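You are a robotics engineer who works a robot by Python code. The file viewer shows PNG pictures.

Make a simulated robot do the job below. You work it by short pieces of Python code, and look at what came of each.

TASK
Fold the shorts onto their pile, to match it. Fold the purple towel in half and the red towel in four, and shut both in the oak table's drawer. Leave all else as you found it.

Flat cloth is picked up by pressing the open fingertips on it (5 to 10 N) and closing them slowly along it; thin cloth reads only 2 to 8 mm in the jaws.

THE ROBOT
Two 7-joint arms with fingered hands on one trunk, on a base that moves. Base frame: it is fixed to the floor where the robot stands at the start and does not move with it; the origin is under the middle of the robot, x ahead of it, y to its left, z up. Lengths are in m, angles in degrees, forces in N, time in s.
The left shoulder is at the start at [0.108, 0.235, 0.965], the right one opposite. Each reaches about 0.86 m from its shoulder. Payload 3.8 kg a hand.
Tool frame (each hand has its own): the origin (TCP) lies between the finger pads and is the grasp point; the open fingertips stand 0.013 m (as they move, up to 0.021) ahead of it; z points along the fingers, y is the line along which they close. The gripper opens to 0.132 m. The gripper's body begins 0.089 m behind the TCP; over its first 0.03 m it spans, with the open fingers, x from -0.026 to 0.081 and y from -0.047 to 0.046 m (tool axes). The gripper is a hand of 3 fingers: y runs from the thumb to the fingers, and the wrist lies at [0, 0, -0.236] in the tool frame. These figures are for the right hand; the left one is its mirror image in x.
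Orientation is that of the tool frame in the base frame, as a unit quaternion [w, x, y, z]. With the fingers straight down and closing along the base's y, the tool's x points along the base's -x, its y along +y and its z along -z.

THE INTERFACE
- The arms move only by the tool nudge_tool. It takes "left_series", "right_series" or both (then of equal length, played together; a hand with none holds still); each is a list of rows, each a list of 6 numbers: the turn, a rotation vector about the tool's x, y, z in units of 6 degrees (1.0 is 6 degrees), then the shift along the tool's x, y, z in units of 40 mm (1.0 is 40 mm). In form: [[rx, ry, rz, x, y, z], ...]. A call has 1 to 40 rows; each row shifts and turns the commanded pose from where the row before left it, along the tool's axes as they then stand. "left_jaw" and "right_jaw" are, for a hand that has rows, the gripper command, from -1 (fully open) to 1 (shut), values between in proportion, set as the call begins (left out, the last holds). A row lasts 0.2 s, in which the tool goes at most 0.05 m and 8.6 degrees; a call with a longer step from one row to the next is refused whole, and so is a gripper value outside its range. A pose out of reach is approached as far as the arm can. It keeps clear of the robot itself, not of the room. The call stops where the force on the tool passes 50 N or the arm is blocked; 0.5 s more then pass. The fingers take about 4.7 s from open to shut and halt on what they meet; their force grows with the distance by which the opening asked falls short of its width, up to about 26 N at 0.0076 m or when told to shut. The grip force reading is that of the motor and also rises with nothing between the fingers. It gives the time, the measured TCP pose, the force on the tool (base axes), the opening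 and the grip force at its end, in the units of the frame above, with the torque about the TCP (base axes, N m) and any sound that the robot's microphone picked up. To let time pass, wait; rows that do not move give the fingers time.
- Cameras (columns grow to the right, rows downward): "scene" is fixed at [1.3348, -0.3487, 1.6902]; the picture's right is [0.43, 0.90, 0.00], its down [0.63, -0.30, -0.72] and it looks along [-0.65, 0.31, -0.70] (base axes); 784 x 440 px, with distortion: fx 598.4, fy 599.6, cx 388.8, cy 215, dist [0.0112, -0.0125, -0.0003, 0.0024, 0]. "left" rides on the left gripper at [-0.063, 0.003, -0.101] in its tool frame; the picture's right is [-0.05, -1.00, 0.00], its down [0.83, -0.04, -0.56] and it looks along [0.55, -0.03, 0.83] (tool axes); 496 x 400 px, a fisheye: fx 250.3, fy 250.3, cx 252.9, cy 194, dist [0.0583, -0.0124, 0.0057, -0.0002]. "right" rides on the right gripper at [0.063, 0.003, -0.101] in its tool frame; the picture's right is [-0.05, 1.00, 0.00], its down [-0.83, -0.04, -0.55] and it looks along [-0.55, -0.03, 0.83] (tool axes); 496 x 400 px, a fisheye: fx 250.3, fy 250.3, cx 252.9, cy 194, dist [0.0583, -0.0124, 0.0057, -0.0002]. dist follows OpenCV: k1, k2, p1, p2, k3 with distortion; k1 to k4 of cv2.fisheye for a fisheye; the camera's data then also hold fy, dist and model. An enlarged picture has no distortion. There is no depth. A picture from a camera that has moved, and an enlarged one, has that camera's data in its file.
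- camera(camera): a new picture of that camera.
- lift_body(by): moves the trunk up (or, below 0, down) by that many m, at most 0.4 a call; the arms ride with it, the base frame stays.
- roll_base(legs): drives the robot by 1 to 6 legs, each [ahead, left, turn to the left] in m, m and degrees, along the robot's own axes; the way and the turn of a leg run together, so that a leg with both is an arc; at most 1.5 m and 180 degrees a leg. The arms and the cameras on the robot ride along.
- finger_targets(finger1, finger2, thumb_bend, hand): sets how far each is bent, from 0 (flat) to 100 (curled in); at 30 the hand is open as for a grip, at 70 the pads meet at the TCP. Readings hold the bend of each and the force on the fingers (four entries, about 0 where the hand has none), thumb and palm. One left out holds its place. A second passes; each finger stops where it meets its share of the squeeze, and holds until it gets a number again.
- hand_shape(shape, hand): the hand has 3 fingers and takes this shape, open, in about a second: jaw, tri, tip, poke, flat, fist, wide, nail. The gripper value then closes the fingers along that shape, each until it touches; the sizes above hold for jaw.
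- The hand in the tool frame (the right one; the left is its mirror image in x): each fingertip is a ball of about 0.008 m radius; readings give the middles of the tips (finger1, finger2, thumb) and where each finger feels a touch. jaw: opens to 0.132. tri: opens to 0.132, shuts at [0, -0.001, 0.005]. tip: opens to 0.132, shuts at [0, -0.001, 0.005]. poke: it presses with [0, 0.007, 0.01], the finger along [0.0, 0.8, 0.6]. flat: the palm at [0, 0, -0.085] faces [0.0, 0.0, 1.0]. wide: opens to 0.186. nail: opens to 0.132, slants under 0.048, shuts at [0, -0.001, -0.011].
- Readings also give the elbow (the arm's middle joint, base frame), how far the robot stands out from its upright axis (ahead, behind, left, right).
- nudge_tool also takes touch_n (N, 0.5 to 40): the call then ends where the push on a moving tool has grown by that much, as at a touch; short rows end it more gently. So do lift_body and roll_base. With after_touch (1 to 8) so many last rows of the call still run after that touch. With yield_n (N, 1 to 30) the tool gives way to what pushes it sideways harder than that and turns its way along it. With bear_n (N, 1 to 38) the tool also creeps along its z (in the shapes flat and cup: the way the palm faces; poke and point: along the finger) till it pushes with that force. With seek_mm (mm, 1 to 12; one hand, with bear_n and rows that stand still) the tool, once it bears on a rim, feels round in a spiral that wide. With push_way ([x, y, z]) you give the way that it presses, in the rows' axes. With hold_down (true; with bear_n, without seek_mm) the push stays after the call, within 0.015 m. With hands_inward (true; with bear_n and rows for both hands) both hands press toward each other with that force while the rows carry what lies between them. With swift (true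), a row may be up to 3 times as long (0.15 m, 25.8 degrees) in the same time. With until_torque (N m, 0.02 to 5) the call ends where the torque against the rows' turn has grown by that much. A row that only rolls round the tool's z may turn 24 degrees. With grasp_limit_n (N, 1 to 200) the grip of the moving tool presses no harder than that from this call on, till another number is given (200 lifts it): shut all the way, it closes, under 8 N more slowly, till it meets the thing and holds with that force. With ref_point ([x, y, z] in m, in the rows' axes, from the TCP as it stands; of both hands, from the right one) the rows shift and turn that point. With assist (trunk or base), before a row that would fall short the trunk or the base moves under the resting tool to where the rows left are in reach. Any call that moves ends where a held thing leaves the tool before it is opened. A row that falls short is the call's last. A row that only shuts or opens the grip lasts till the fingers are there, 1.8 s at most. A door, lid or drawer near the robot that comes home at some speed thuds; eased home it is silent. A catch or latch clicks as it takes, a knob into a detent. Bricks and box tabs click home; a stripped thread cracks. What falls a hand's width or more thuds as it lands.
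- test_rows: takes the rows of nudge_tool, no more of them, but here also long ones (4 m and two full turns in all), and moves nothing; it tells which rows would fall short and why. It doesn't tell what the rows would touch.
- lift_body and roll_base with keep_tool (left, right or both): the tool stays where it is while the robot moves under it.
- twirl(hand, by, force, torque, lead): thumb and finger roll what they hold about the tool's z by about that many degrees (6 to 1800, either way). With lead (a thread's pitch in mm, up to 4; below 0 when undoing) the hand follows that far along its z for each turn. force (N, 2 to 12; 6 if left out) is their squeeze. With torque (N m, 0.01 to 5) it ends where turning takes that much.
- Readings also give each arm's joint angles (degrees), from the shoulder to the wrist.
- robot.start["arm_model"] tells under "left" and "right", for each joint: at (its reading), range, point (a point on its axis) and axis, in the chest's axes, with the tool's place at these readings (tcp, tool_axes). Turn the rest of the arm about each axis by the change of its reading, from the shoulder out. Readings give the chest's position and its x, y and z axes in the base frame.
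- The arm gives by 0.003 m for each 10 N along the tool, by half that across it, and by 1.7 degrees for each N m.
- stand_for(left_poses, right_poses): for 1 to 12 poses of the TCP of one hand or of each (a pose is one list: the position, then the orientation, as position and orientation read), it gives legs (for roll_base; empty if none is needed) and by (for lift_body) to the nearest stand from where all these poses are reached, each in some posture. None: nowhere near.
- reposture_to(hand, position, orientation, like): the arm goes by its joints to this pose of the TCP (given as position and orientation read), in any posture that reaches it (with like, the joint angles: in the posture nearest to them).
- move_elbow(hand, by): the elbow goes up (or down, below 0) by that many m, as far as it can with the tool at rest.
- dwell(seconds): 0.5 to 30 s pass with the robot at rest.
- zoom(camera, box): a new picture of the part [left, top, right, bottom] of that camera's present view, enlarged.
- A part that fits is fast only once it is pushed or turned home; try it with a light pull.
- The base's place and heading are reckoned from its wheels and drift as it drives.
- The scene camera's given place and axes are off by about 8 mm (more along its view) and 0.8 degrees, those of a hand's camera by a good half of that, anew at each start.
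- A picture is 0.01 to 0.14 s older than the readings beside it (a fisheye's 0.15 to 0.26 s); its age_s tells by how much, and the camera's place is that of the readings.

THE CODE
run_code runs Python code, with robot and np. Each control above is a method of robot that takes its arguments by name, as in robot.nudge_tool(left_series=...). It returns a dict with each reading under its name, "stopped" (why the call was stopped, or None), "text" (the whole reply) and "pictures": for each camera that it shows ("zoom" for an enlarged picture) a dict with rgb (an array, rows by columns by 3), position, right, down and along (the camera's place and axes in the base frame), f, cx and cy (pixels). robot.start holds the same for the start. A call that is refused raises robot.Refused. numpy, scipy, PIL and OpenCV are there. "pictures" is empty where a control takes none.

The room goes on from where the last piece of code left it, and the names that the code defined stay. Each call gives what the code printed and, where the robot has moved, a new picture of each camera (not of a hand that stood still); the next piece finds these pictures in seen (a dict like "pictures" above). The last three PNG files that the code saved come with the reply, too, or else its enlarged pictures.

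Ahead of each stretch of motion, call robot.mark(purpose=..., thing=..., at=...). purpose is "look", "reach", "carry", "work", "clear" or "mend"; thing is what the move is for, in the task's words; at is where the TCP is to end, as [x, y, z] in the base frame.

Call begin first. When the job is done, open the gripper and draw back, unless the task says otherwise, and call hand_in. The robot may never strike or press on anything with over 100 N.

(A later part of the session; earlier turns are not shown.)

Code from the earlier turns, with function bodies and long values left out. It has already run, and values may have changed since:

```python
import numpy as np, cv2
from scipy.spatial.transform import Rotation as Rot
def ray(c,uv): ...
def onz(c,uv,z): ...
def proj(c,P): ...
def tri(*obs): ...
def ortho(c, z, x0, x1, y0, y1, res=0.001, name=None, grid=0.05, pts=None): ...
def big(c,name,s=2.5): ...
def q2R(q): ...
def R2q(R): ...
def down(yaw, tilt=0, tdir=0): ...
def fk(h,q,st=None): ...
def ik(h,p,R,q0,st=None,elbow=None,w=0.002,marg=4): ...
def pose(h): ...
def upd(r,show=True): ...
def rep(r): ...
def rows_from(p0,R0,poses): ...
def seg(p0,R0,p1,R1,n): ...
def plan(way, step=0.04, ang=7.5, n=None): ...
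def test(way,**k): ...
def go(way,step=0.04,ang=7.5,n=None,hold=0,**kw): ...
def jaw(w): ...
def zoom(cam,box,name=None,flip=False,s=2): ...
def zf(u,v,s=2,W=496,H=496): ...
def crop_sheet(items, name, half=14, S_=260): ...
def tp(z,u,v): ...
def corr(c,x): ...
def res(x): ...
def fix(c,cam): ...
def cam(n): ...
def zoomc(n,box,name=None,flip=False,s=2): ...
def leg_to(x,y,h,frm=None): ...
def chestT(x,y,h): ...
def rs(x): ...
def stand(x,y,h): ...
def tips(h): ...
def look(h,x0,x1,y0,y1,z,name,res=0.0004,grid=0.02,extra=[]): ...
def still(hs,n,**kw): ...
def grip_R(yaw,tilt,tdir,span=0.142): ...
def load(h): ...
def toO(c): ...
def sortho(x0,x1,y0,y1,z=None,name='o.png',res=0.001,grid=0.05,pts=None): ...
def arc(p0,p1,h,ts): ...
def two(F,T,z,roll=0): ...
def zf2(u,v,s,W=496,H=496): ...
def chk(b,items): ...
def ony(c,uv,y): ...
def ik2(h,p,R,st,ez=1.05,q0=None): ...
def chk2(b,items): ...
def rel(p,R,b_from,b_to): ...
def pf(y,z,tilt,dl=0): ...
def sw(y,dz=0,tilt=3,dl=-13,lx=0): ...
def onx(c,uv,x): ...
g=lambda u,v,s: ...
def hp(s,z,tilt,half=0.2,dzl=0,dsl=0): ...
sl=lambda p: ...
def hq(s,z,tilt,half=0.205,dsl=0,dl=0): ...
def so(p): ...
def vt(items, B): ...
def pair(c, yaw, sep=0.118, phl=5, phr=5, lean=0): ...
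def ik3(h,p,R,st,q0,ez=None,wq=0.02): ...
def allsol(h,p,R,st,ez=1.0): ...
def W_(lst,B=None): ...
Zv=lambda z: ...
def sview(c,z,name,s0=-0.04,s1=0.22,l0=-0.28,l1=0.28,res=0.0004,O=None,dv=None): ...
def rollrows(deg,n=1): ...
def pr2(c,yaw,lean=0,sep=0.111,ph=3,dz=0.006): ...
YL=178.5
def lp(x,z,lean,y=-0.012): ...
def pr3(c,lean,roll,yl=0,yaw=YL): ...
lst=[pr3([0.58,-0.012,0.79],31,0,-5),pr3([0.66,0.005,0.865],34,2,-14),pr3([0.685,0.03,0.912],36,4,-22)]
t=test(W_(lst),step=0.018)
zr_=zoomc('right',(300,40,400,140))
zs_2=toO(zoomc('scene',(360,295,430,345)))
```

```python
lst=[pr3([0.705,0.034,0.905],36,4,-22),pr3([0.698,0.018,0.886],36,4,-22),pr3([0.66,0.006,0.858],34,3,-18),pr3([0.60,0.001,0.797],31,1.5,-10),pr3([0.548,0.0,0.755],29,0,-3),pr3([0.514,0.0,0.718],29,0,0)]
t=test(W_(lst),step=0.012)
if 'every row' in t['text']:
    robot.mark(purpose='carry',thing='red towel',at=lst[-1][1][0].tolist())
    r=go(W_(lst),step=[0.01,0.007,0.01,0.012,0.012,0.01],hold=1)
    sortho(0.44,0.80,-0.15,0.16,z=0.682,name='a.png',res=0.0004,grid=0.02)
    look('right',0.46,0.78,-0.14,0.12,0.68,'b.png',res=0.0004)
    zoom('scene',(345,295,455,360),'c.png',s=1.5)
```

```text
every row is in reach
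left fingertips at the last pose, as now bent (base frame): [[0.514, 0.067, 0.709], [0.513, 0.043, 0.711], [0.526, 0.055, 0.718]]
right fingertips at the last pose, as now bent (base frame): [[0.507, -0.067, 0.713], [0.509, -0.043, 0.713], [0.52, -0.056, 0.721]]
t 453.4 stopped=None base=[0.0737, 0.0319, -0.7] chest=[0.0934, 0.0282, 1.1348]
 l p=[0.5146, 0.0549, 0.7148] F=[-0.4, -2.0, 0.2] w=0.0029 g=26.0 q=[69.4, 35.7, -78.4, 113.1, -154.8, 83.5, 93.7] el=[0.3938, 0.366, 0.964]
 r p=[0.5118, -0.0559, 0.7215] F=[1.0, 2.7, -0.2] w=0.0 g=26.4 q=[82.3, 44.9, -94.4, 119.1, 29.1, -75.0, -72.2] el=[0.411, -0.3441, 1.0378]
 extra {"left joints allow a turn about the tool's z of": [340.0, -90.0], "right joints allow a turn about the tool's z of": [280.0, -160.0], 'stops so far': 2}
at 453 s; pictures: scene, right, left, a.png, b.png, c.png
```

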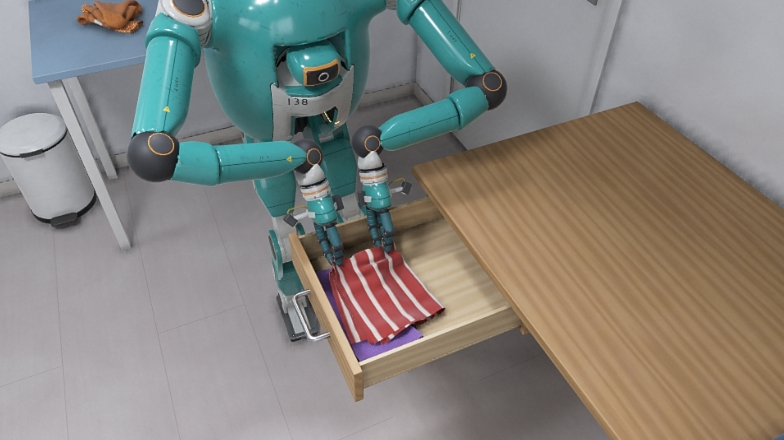

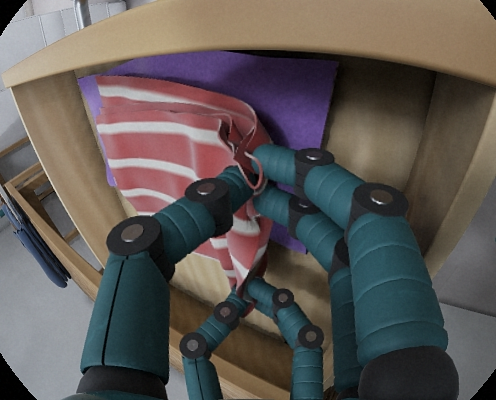

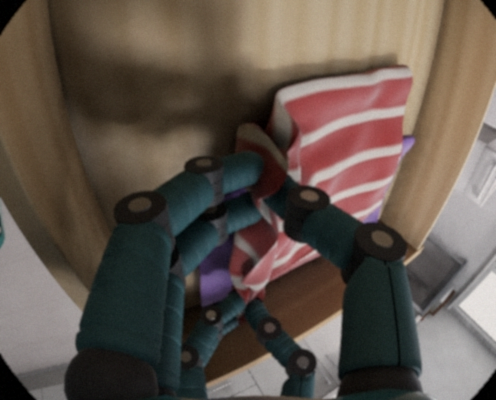

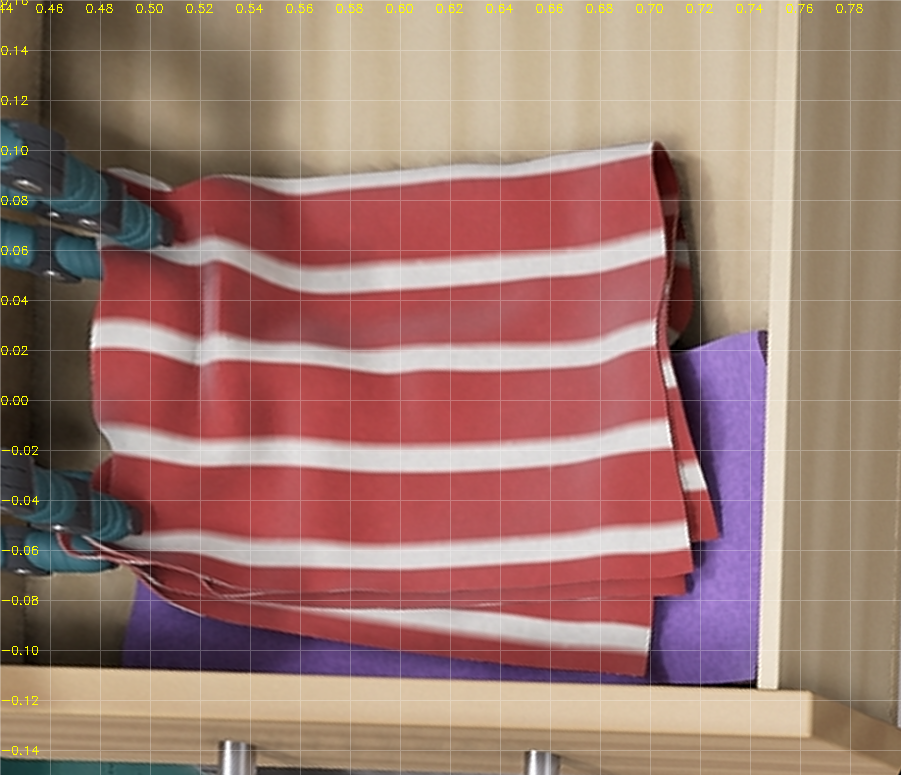

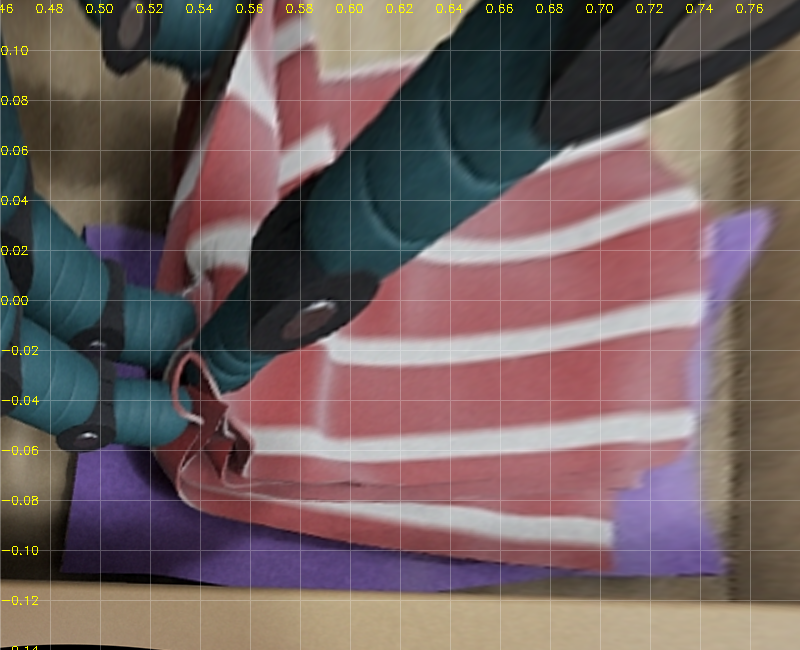

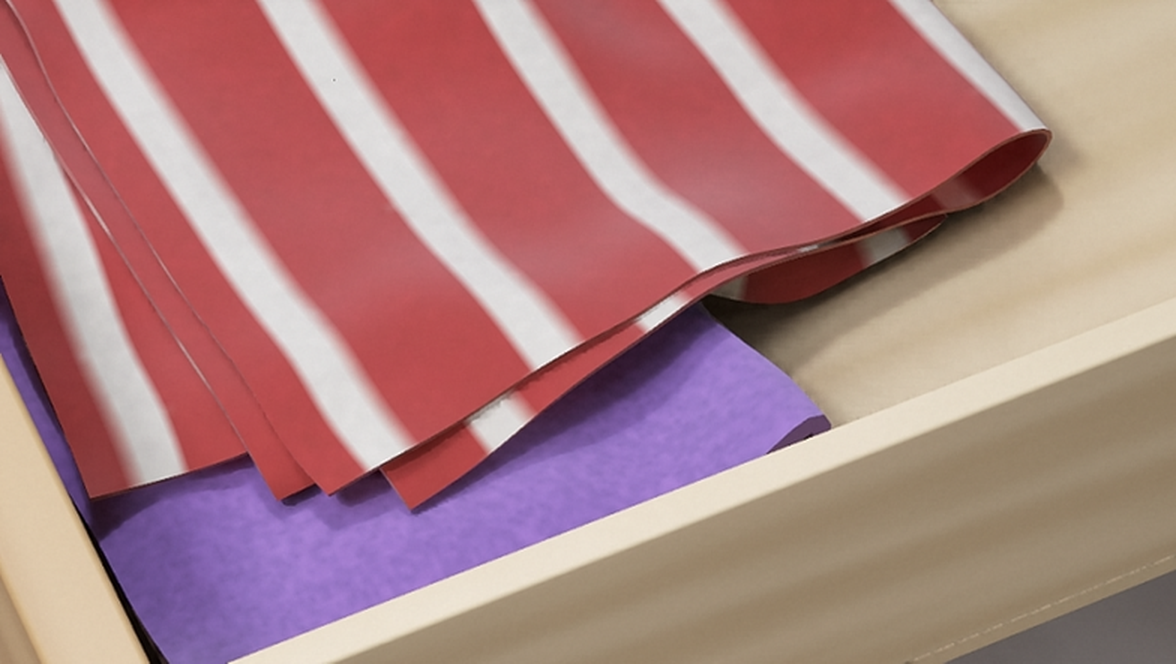

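```python
def pr4(c,lean,roll,yaw,yl=0):
    L,R=pr2(c,yaw,lean,sep=0.110); c=np.array(c,float); a=np.radians(yaw); Q=Rot.from_rotvec(np.array([np.cos(a),np.sin(a),0])*np.radians(roll))
    return ((c+Q.apply(L[0]-c),Rot.from_euler('z',yl,degrees=True)*Q*L[1]),(c+Q.apply(R[0]-c),Q*R[1]))
TH=21
nn=np.array([np.cos(np.radians(TH-1.5)),np.sin(np.radians(TH-1.5)),0]); Cf=np.array([0.514,0.004,0])
def ob(h,lead,lean,yl=-12,zx=0):
    return pr4(Cf+(h-lead)*nn+Zv(0.677+h+zx),lean,TH,YL+TH,yl)
hang=ob(0.228,0.02,18,zx=0.022)
print([x[0].round(3) for x in hang])
mid=pr4([0.585,0.022,0.785],26,12,YL+12,-6)
lst=[mid,ob(0.19,0.025,20),hang]
t=test(W_(lst),step=0.018)
if 'every row' in t['text']:
    robot.mark(purpose='mend',thing='red towel',at=lst[-1][1][0].tolist())
    r=go(W_(lst),step=0.018,hold=3)
    zoom('scene',(340,200,520,370),'a.png',s=1.4); big(cam('left'),'b.png',2); big(cam('right'),'c.png',2)
```

```text
[array([0.693, 0.121, 0.904]), array([0.727, 0.026, 0.95 ])]
every row is in reach
left fingertips at the last pose, as now bent (base frame): [[0.69, 0.13, 0.895], [0.693, 0.109, 0.906], [0.705, 0.123, 0.905]]
right fingertips at the last pose, as now bent (base frame): [[0.726, 0.011, 0.946], [0.72, 0.033, 0.937], [0.735, 0.028, 0.947]]
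t 458.1 stopped=None base=[0.0737, 0.0319, -0.7] chest=[0.0935, 0.0282, 1.1346]
 l p=[0.6939, 0.1216, 0.9044] F=[0.1, -0.2, 0.1] w=0.0029 g=25.7 q=[82.5, 52.6, -53.5, 91.7, -106.6, 67.7, 65.5] el=[0.4141, 0.4281, 1.0781]
 r p=[0.7279, 0.0253, 0.9484] F=[0.5, 0.0, -0.7] w=0.0 g=26.1 q=[115.2, 23.1, -84.1, 58.6, 76.0, -82.4, -142.4] el=[0.4559, -0.1731, 1.182]
 extra {'left_mean force': [0.0, -0.06, 0.36], 'right_mean force': [0.64, 0.08, -0.55], "left joints allow a turn about the tool's z of": [240.0, -110.0], "right joints allow a turn about the tool's z of": [360.0, -30.0], 'stops so far': 2}
at 459 s; pictures: scene, right, left, a.png, b.png, c.png
```

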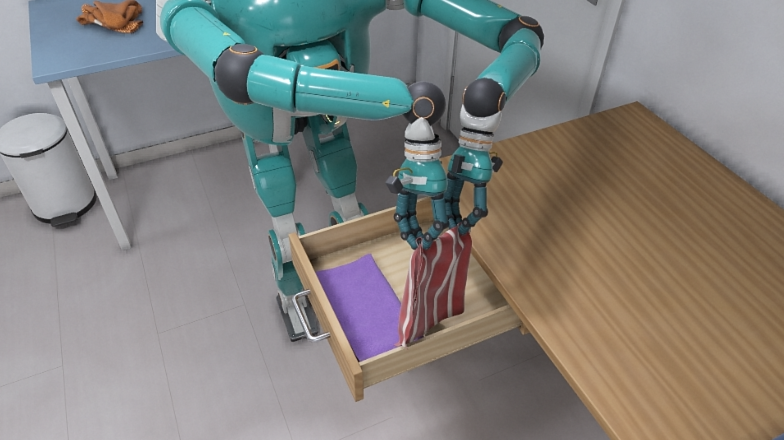

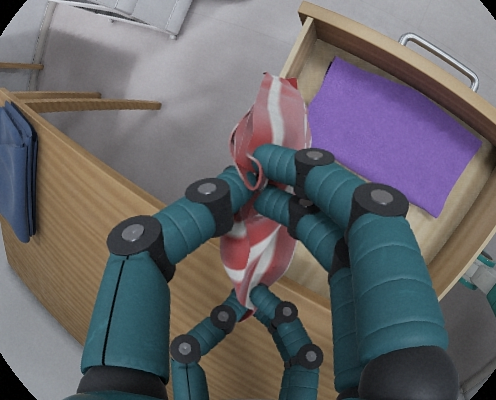

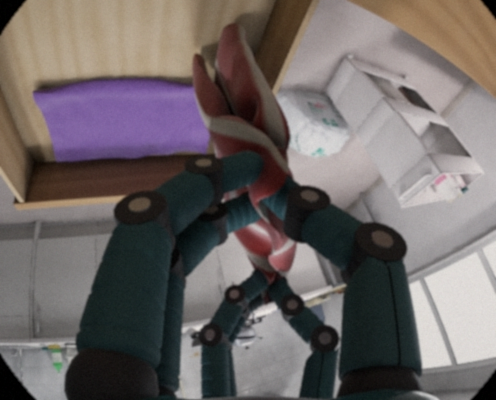

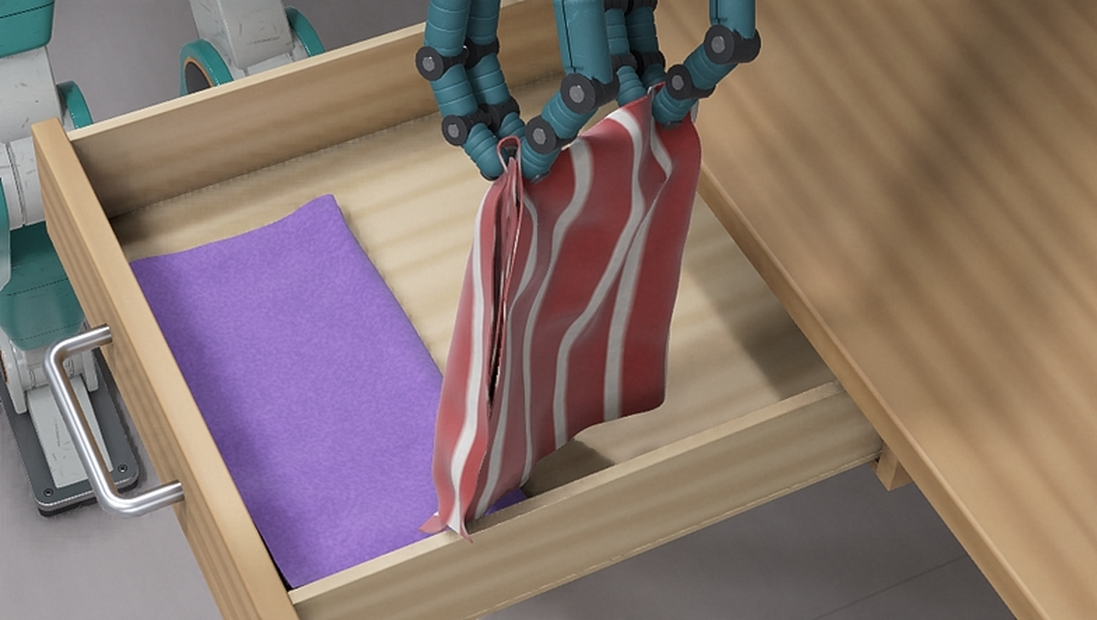

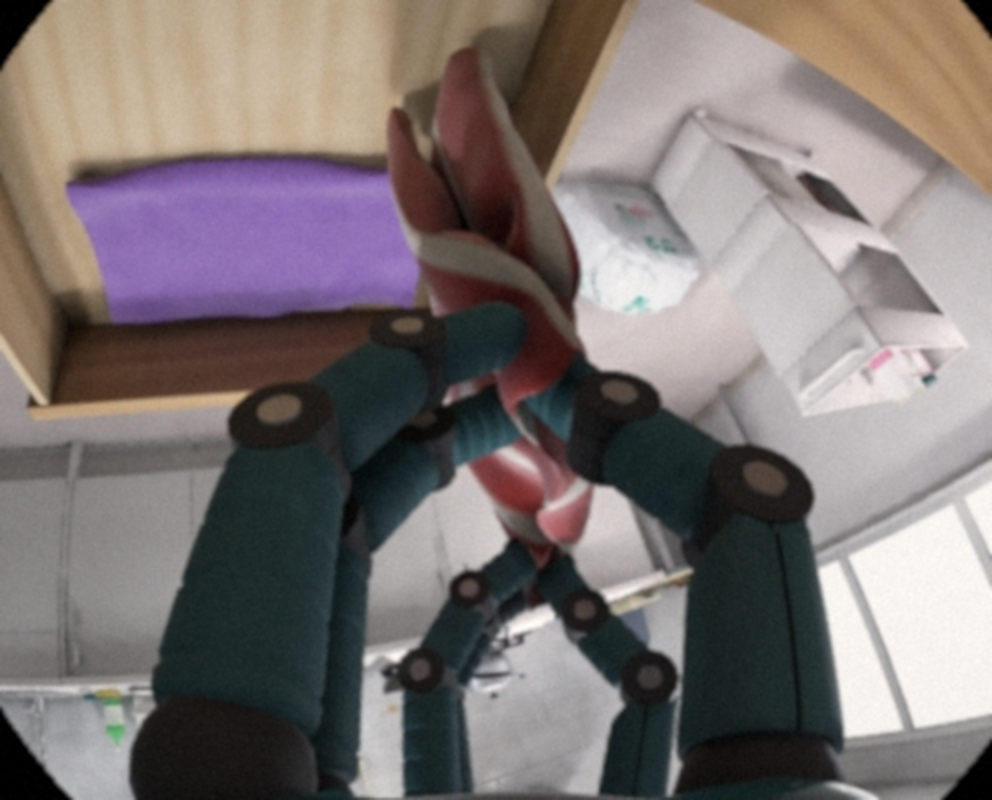

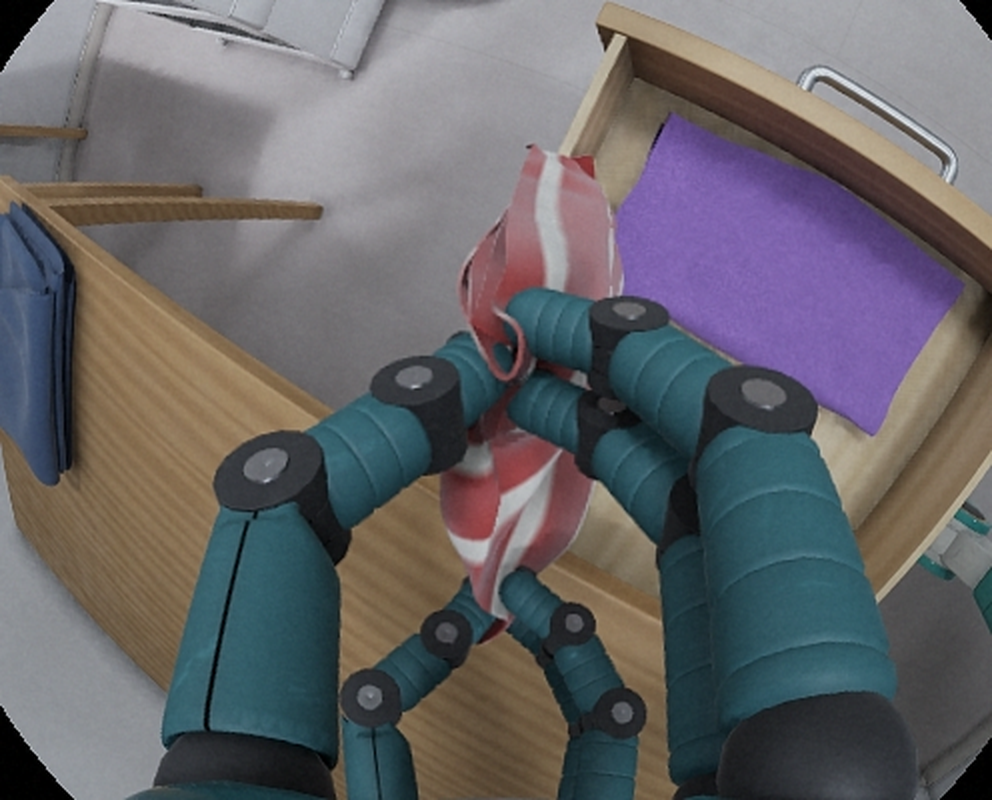

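```python
look('left',0.60,0.84,-0.04,0.18,0.69,'a.png',res=0.0003)
look('right',0.66,0.86,-0.12,0.06,0.76,'b.png',res=0.0003)
zoom('scene',(385,300,455,355),'c.png',s=1.4)
```

```text
at 459 s; pictures: a.png, b.png, c.png
```

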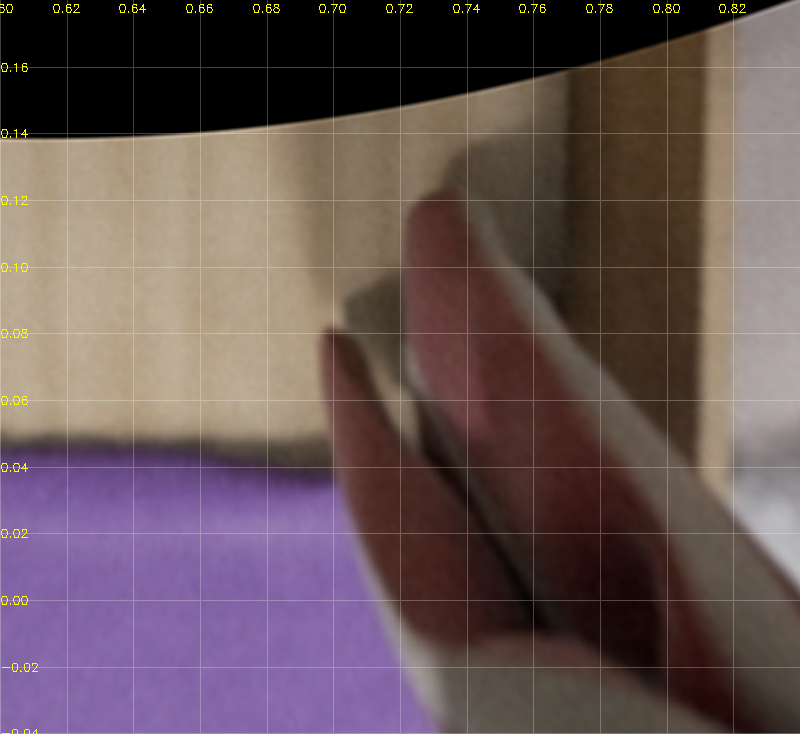

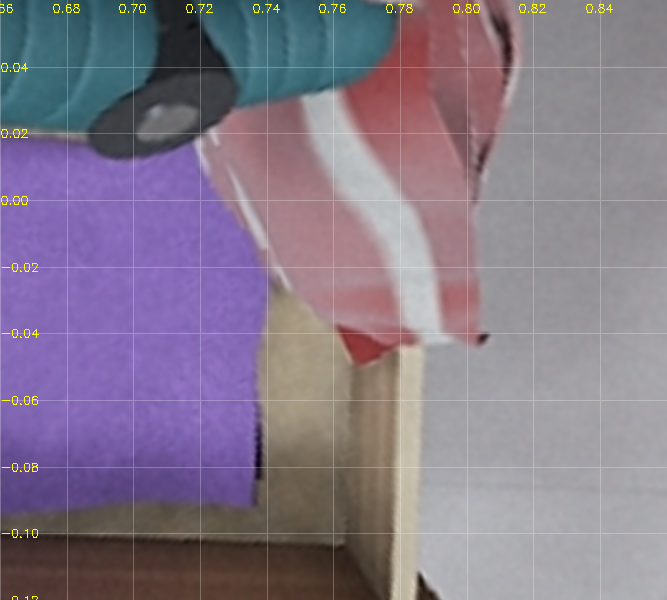

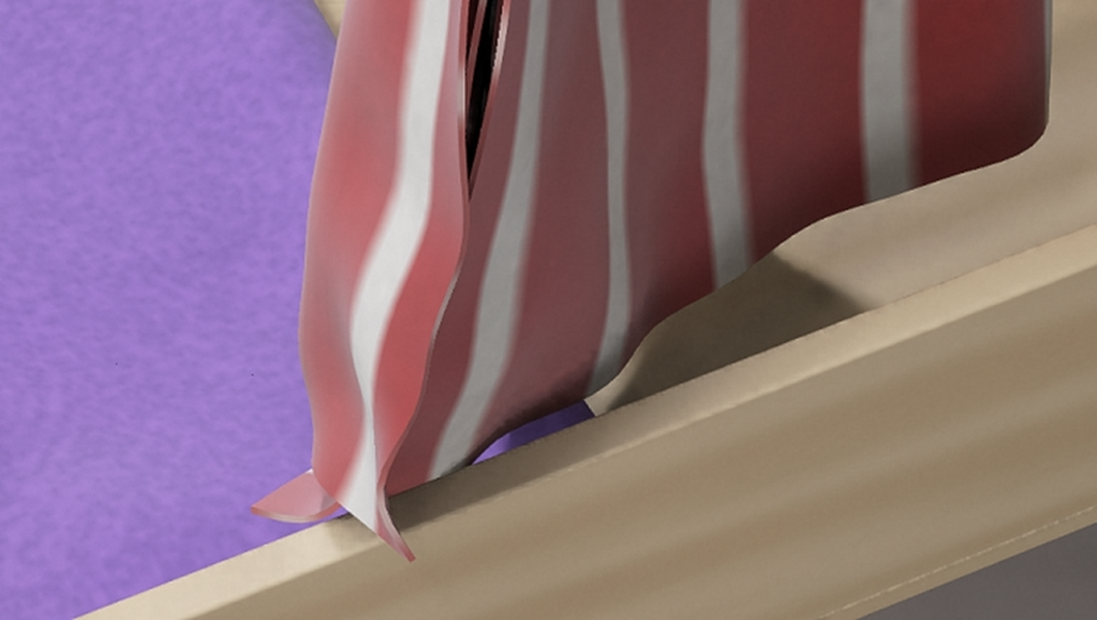

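```python
def pr5(c,ll,lr,roll,yaw,yl=0):
    return (pr4(c,ll,roll,yaw,yl)[0],pr4(c,lr,roll,yaw,yl)[1])
lst=[pr5([0.70,0.068,0.927],14,24,19,YL+14,-11),pr5([0.708,0.05,0.918],0,48,10,YL+4,-12)]
t=test(W_(lst),step=0.012,ang=5)
if 'every row' in t['text']:
    r=go(W_(lst),step=0.012,ang=5,hold=3)
    look('left',0.60,0.84,-0.04,0.18,0.69,'a.png',res=0.0003)
    big(cam('right'),'b.png',2)
    zoom('scene',(360,225,490,360),'c.png',s=1.3)
```

```text
every row is in reach
left fingertips at the last pose, as now bent (base frame): [[0.703, 0.115, 0.899], [0.7, 0.092, 0.905], [0.716, 0.101, 0.903]]
right fingertips at the last pose, as now bent (base frame): [[0.708, -0.016, 0.924], [0.709, 0.007, 0.92], [0.717, -0.002, 0.933]]
t 461.7 stopped=None base=[0.0737, 0.0319, -0.7] chest=[0.0933, 0.0283, 1.135]
 l p=[0.7058, 0.104, 0.9059] F=[-0.6, -0.2, 0.2] w=0.0027 g=26.0 q=[97.5, 34.6, -58.7, 52.4, -91.1, 89.3, 28.4] el=[0.4601, 0.3129, 1.1141]
 r p=[0.7099, -0.0036, 0.9307] F=[0.5, 0.3, -0.5] w=0.0 g=25.7 q=[108.9, 39.4, -90.1, 97.2, 43.3, -73.6, -93.8] el=[0.4531, -0.2709, 1.1689]
 extra {'left_mean force': [-0.21, -0.05, 0.21], 'right_mean force': [0.65, 0.36, -0.43], "left joints allow a turn about the tool's z of": [200.0, -140.0], "right joints allow a turn about the tool's z of": [350.0, -110.0], 'stops so far': 2}
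at 462 s; pictures: scene, right, left, a.png, b.png, c.png
```

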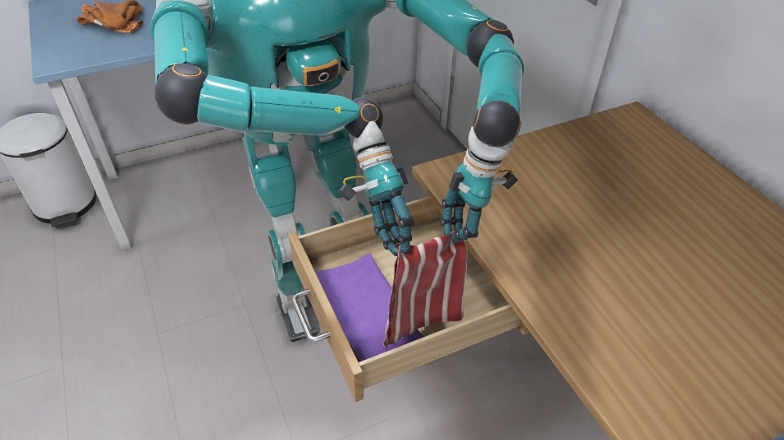

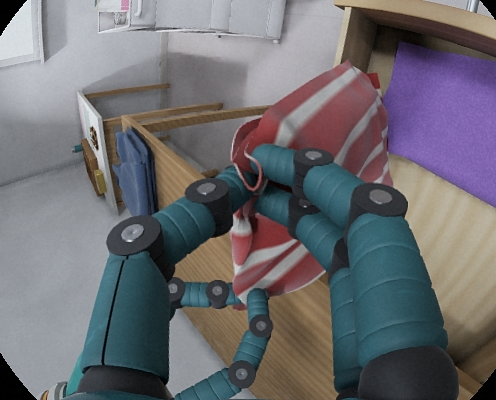

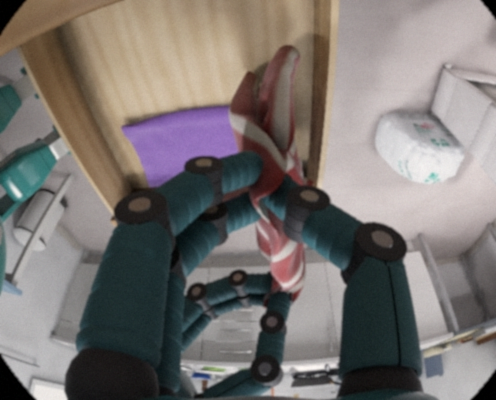

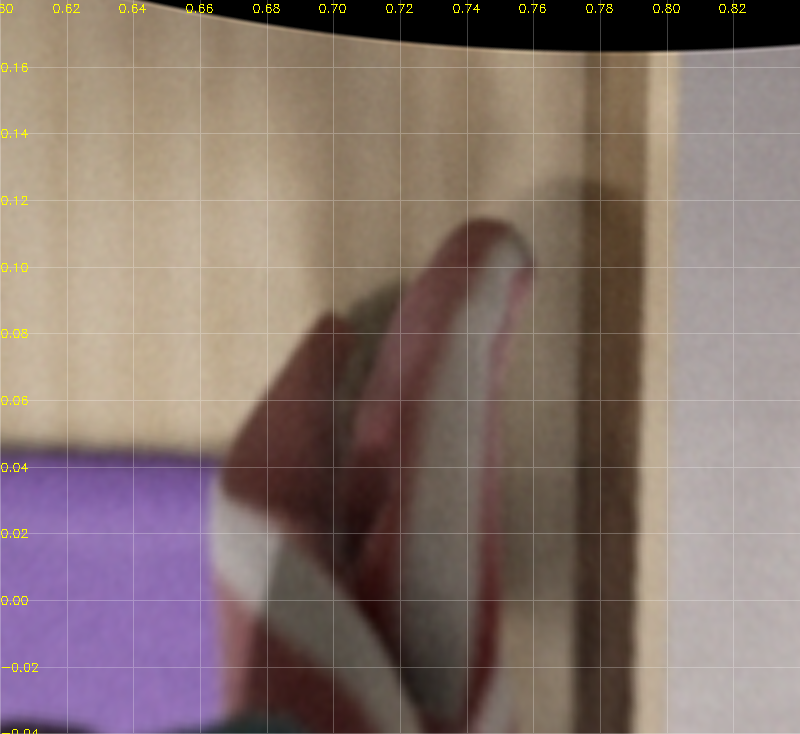

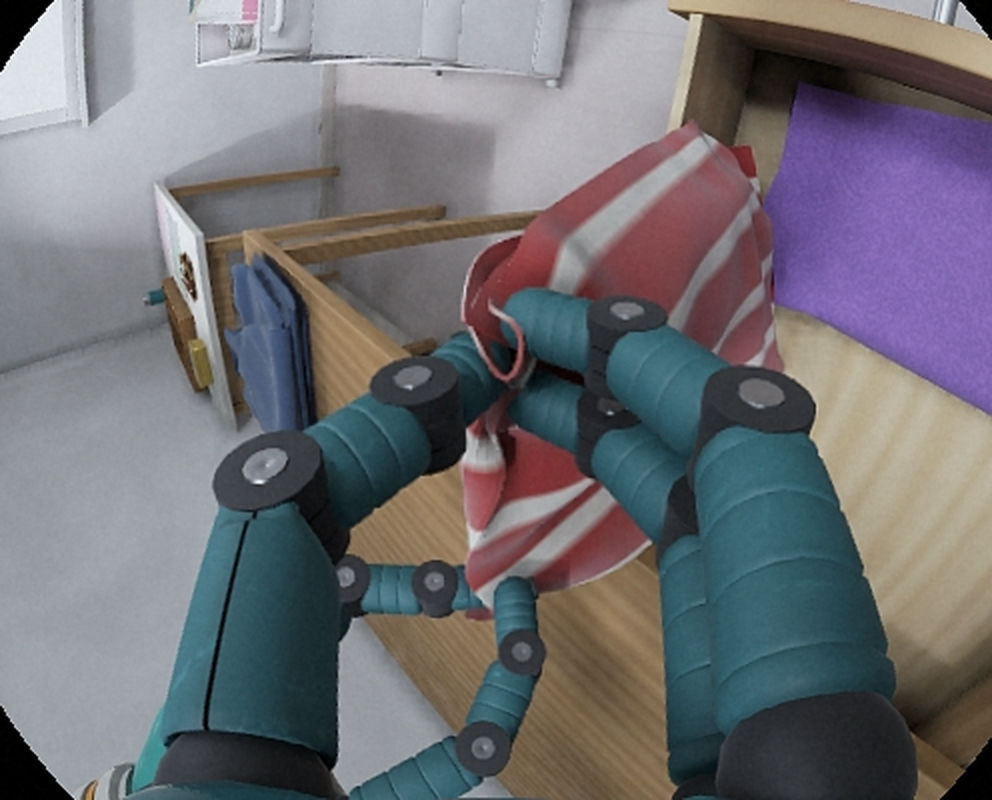

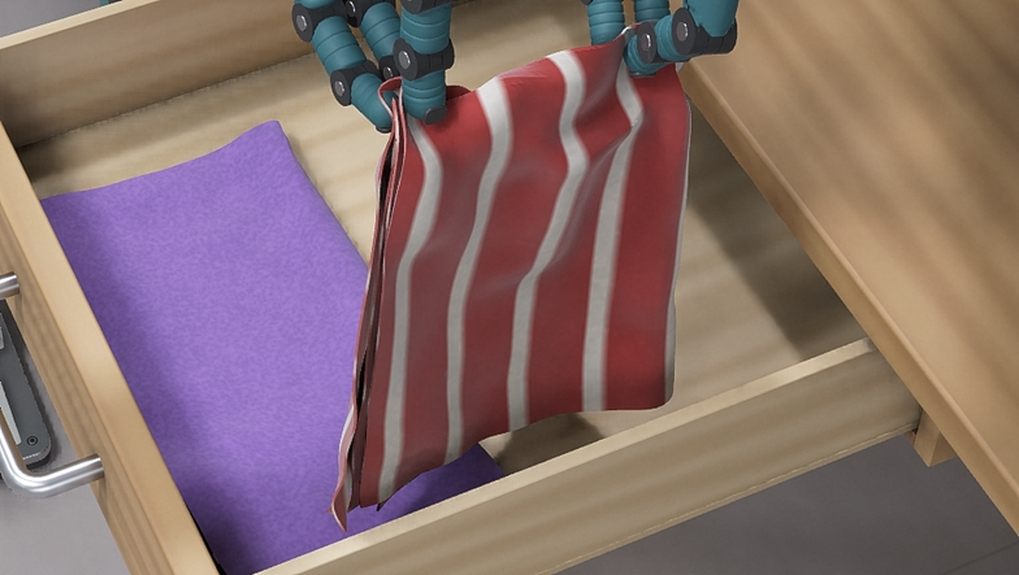

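```python
zs_2=toO(zoom('scene',(375,320,415,352),'a.png',s=1.5)); zr_=zoom('right',(320,40,400,120),'b.png',s=1.5)
zoom('left',(215,35,315,165),'c.png',s=1.6)
```

```text
at 462 s; pictures: a.png, b.png, c.png
```

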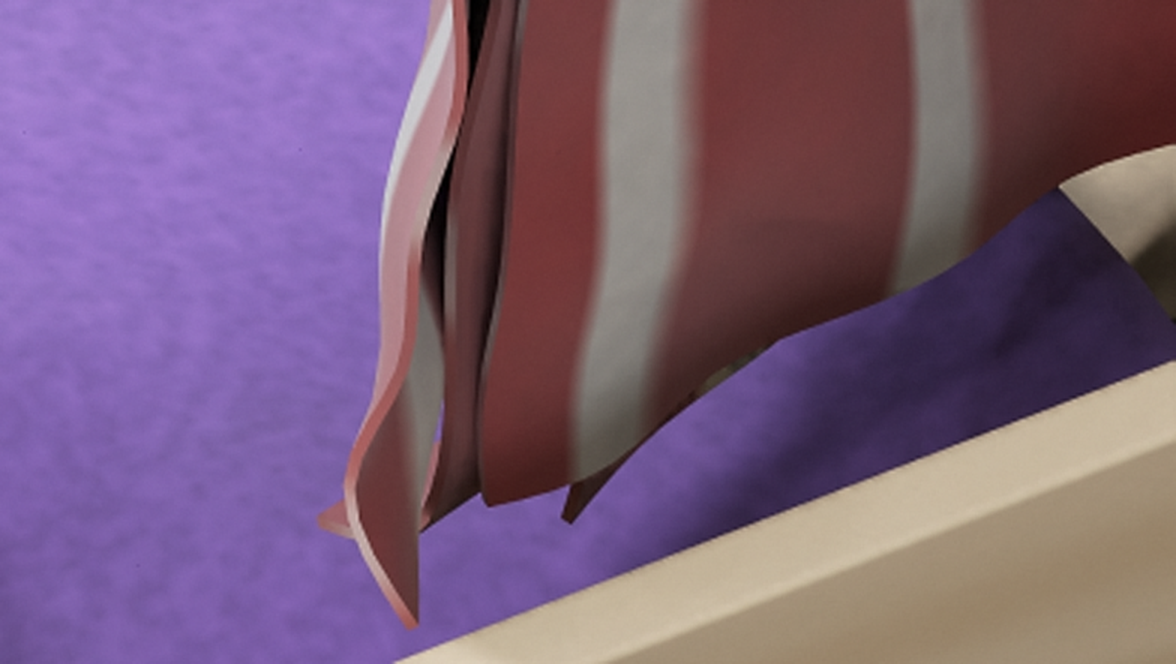

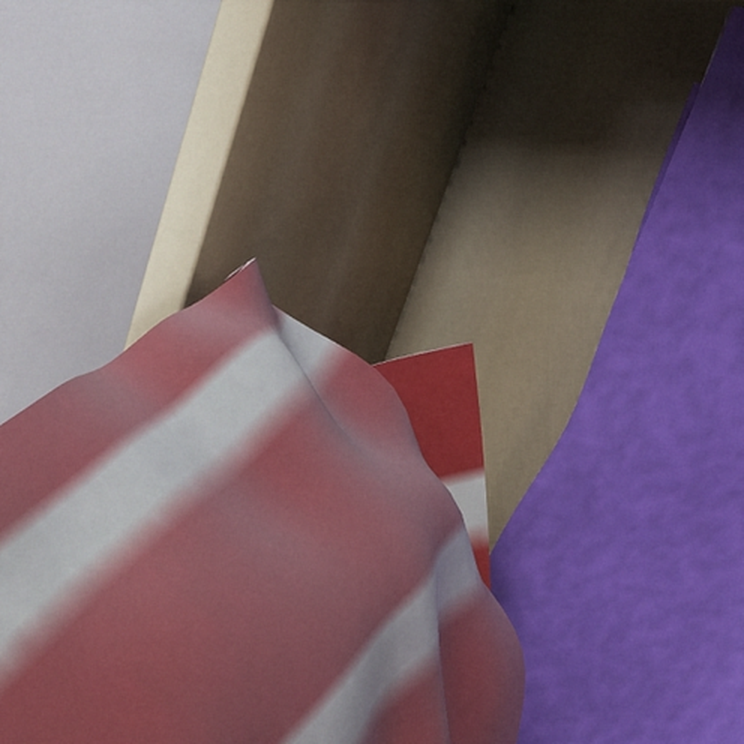

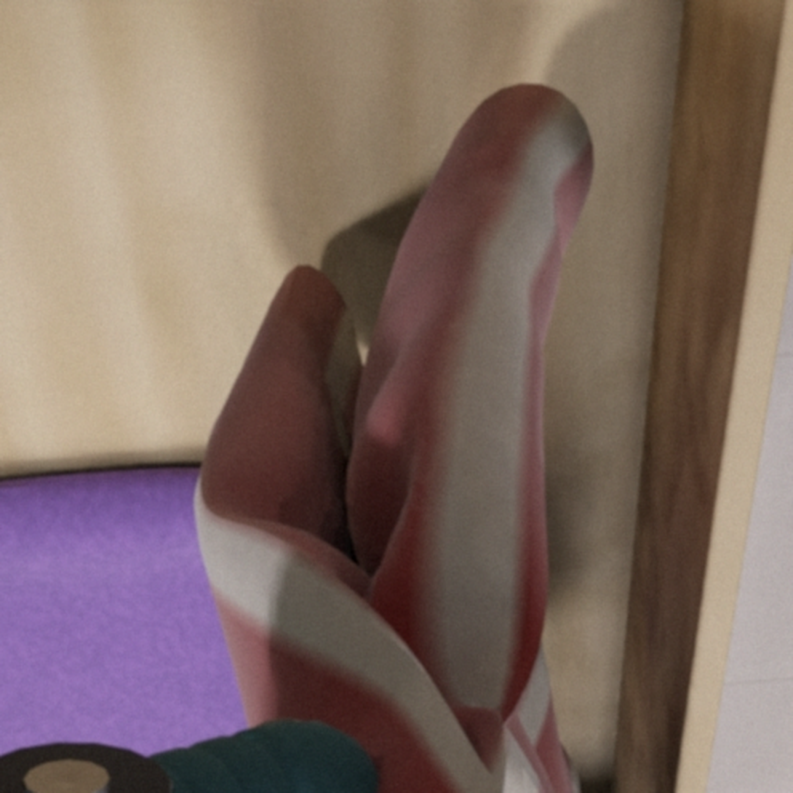

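```python
lst=[pr5([0.714,0.048,0.903],2,48,10,YL+6,-12),pr5([0.70,0.037,0.885],2,48,10,YL+7,-12),pr5([0.662,0.026,0.859],2,48,9,YL+7,-12),pr5([0.603,0.014,0.80],3,46,6,YL+5,-9),pr5([0.55,0.004,0.756],6,40,2,YL+1,-4),pr5([0.514,0.001,0.72],12,31,0,YL,0)]
t=test(W_(lst),step=0.012)
if 'every row' in t['text']:
    robot.mark(purpose='carry',thing='red towel',at=lst[-1][1][0].tolist())
    r=go(W_(lst),step=[0.01,0.007,0.01,0.012,0.012,0.01],hold=1)
    sortho(0.44,0.80,-0.15,0.16,z=0.682,name='a.png',res=0.0004,grid=0.02)
    look('right',0.46,0.78,-0.14,0.12,0.68,'b.png',res=0.0004)
    zoom('scene',(345,295,455,360),'c.png',s=1.5)
```

```text
every row is in reach
left fingertips at the last pose, as now bent (base frame): [[0.512, 0.068, 0.711], [0.512, 0.044, 0.713], [0.526, 0.056, 0.716]]
right fingertips at the last pose, as now bent (base frame): [[0.507, -0.066, 0.715], [0.509, -0.042, 0.715], [0.52, -0.054, 0.723]]
t 469.0 stopped=None base=[0.0737, 0.0319, -0.7] chest=[0.0934, 0.0282, 1.1347]
 l p=[0.5151, 0.0557, 0.7168] F=[-0.4, -1.7, 0.3] w=0.0027 g=25.5 q=[76.8, 36.7, -76.7, 104.7, -128.8, 78.5, 85.6] el=[0.4181, 0.3591, 1.0]
 r p=[0.512, -0.0542, 0.7236] F=[1.4, 2.0, -0.1] w=0.0 g=26.2 q=[84.4, 43.8, -97.2, 119.6, 27.6, -76.2, -68.8] el=[0.4171, -0.3348, 1.044]
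 extra {"left joints allow a turn about the tool's z of": [300.0, -120.0], "right joints allow a turn about the tool's z of": [280.0, -160.0], 'stops so far': 2}
at 469 s; pictures: scene, right, left, a.png, b.png, c.png
```

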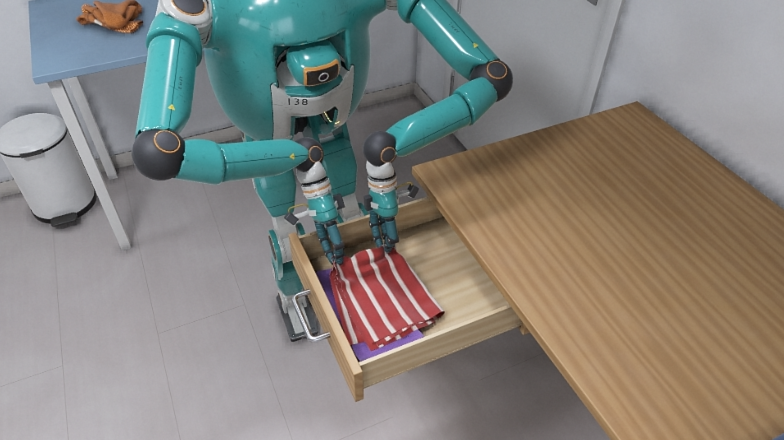

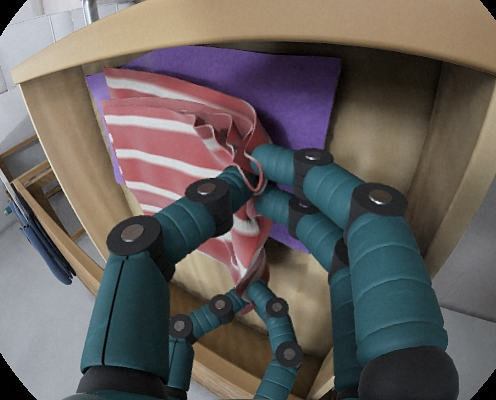

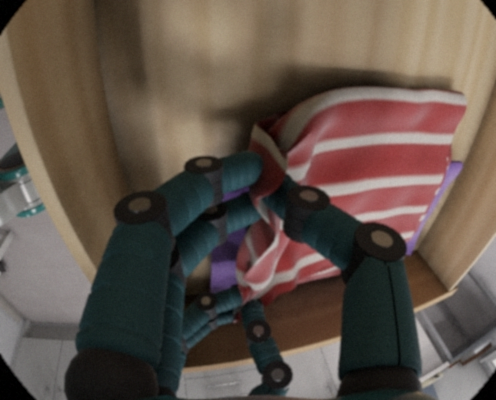

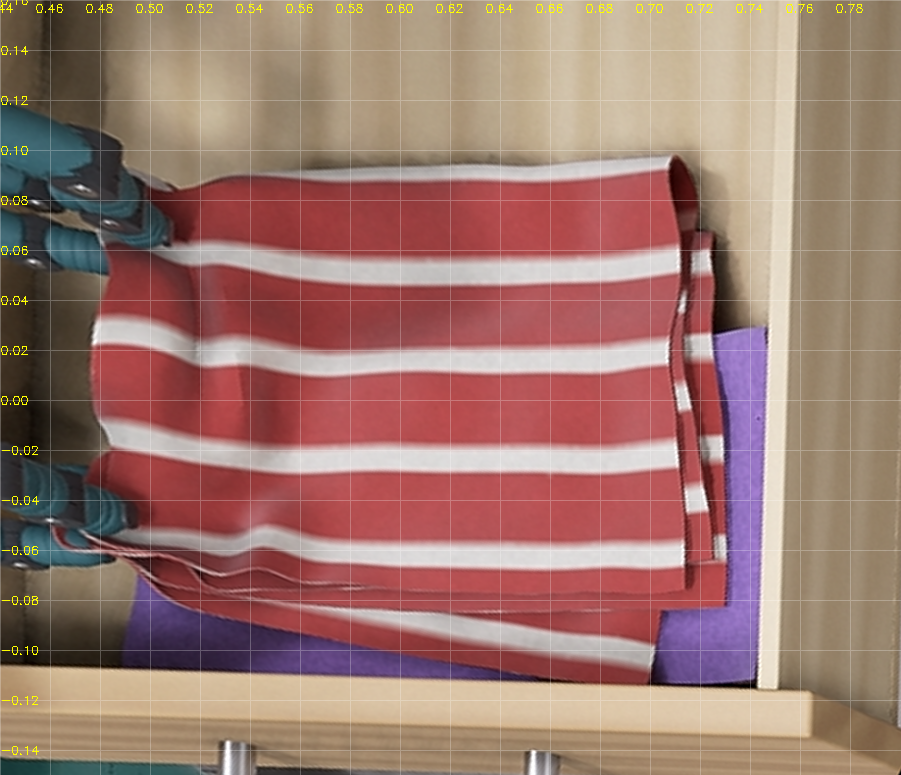

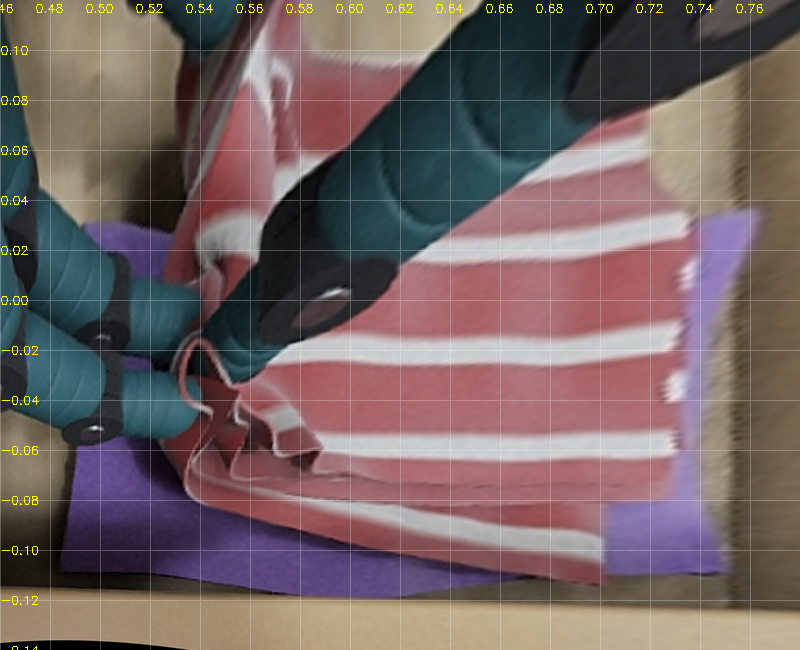

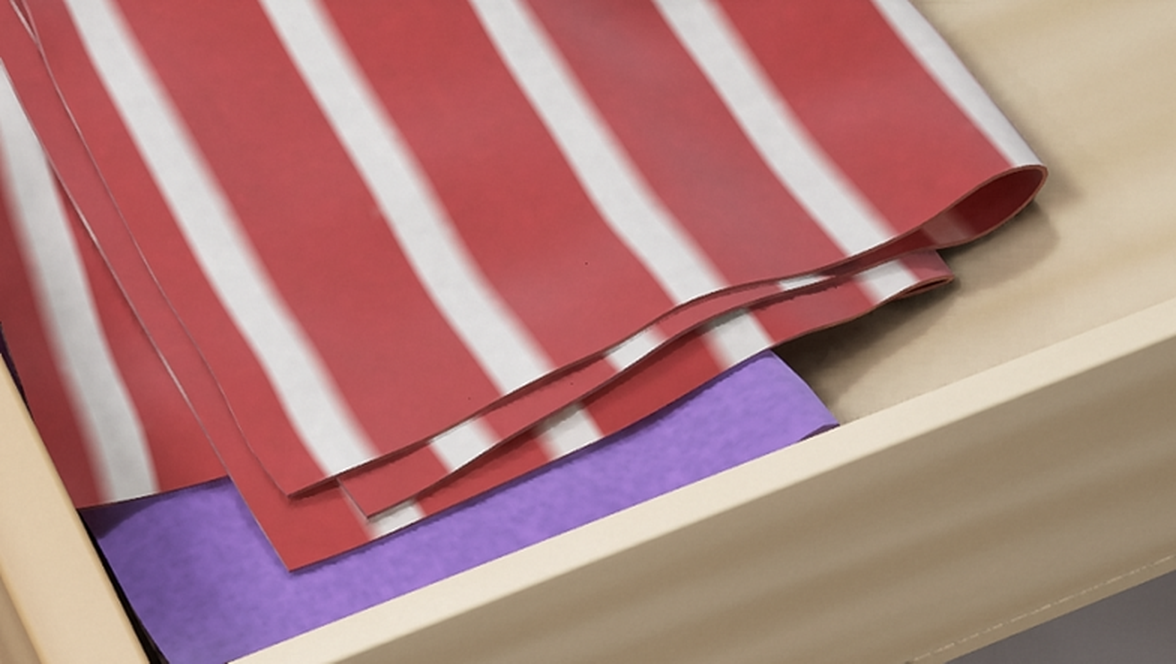

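```python
rel_=pr5([0.513,0.001,0.719],6,8,0,YL,0); up_=pr5([0.53,0.001,0.80],6,8,0,YL,0)
t=test(W_([rel_,up_]),step=0.02)
if 'every row' in t['text']:
    robot.mark(purpose='clear',thing='red towel',at=up_[1][0].tolist())
    r=go(W_([rel_]),n=8,hold=3,left_jaw=jaw(0.06),right_jaw=jaw(0.06))
    zoom('scene',(290,210,460,340),'a.png',s=1.5); big(cam('left'),'b.png',2); big(cam('right'),'c.png',2)
```

```text
every row is in reach
left fingertips at the last pose, as now bent (base frame): [[0.528, 0.069, 0.791], [0.529, 0.045, 0.793], [0.543, 0.056, 0.795]]
right fingertips at the last pose, as now bent (base frame): [[0.521, -0.065, 0.797], [0.523, -0.041, 0.796], [0.536, -0.054, 0.8]]
t 471.5 stopped=None base=[0.0737, 0.0319, -0.7] chest=[0.0939, 0.0285, 1.1341]
 l p=[0.5142, 0.0565, 0.7159] F=[-0.3, 0.5, 0.2] w=0.0606 g=0.0 q=[77.5, 36.2, -74.8, 100.4, -120.9, 78.7, 80.8] el=[0.42, 0.3551, 1.002]
 r p=[0.5125, -0.0544, 0.7223] F=[0.5, 0.3, 0.0] w=0.061 g=0.0 q=[90.5, 45.5, -93.2, 107.4, 63.9, -64.4, -90.1] el=[0.428, -0.333, 1.0781]
 extra {'left_mean force': [-0.16, 0.23, 0.27], 'right_mean force': [0.51, 0.27, -0.13], "left joints allow a turn about the tool's z of": [270.0, -130.0], "right joints allow a turn about the tool's z of": [340.0, -110.0], 'stops so far': 2}
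at 472 s; pictures: scene, right, left, a.png, b.png, c.png
```

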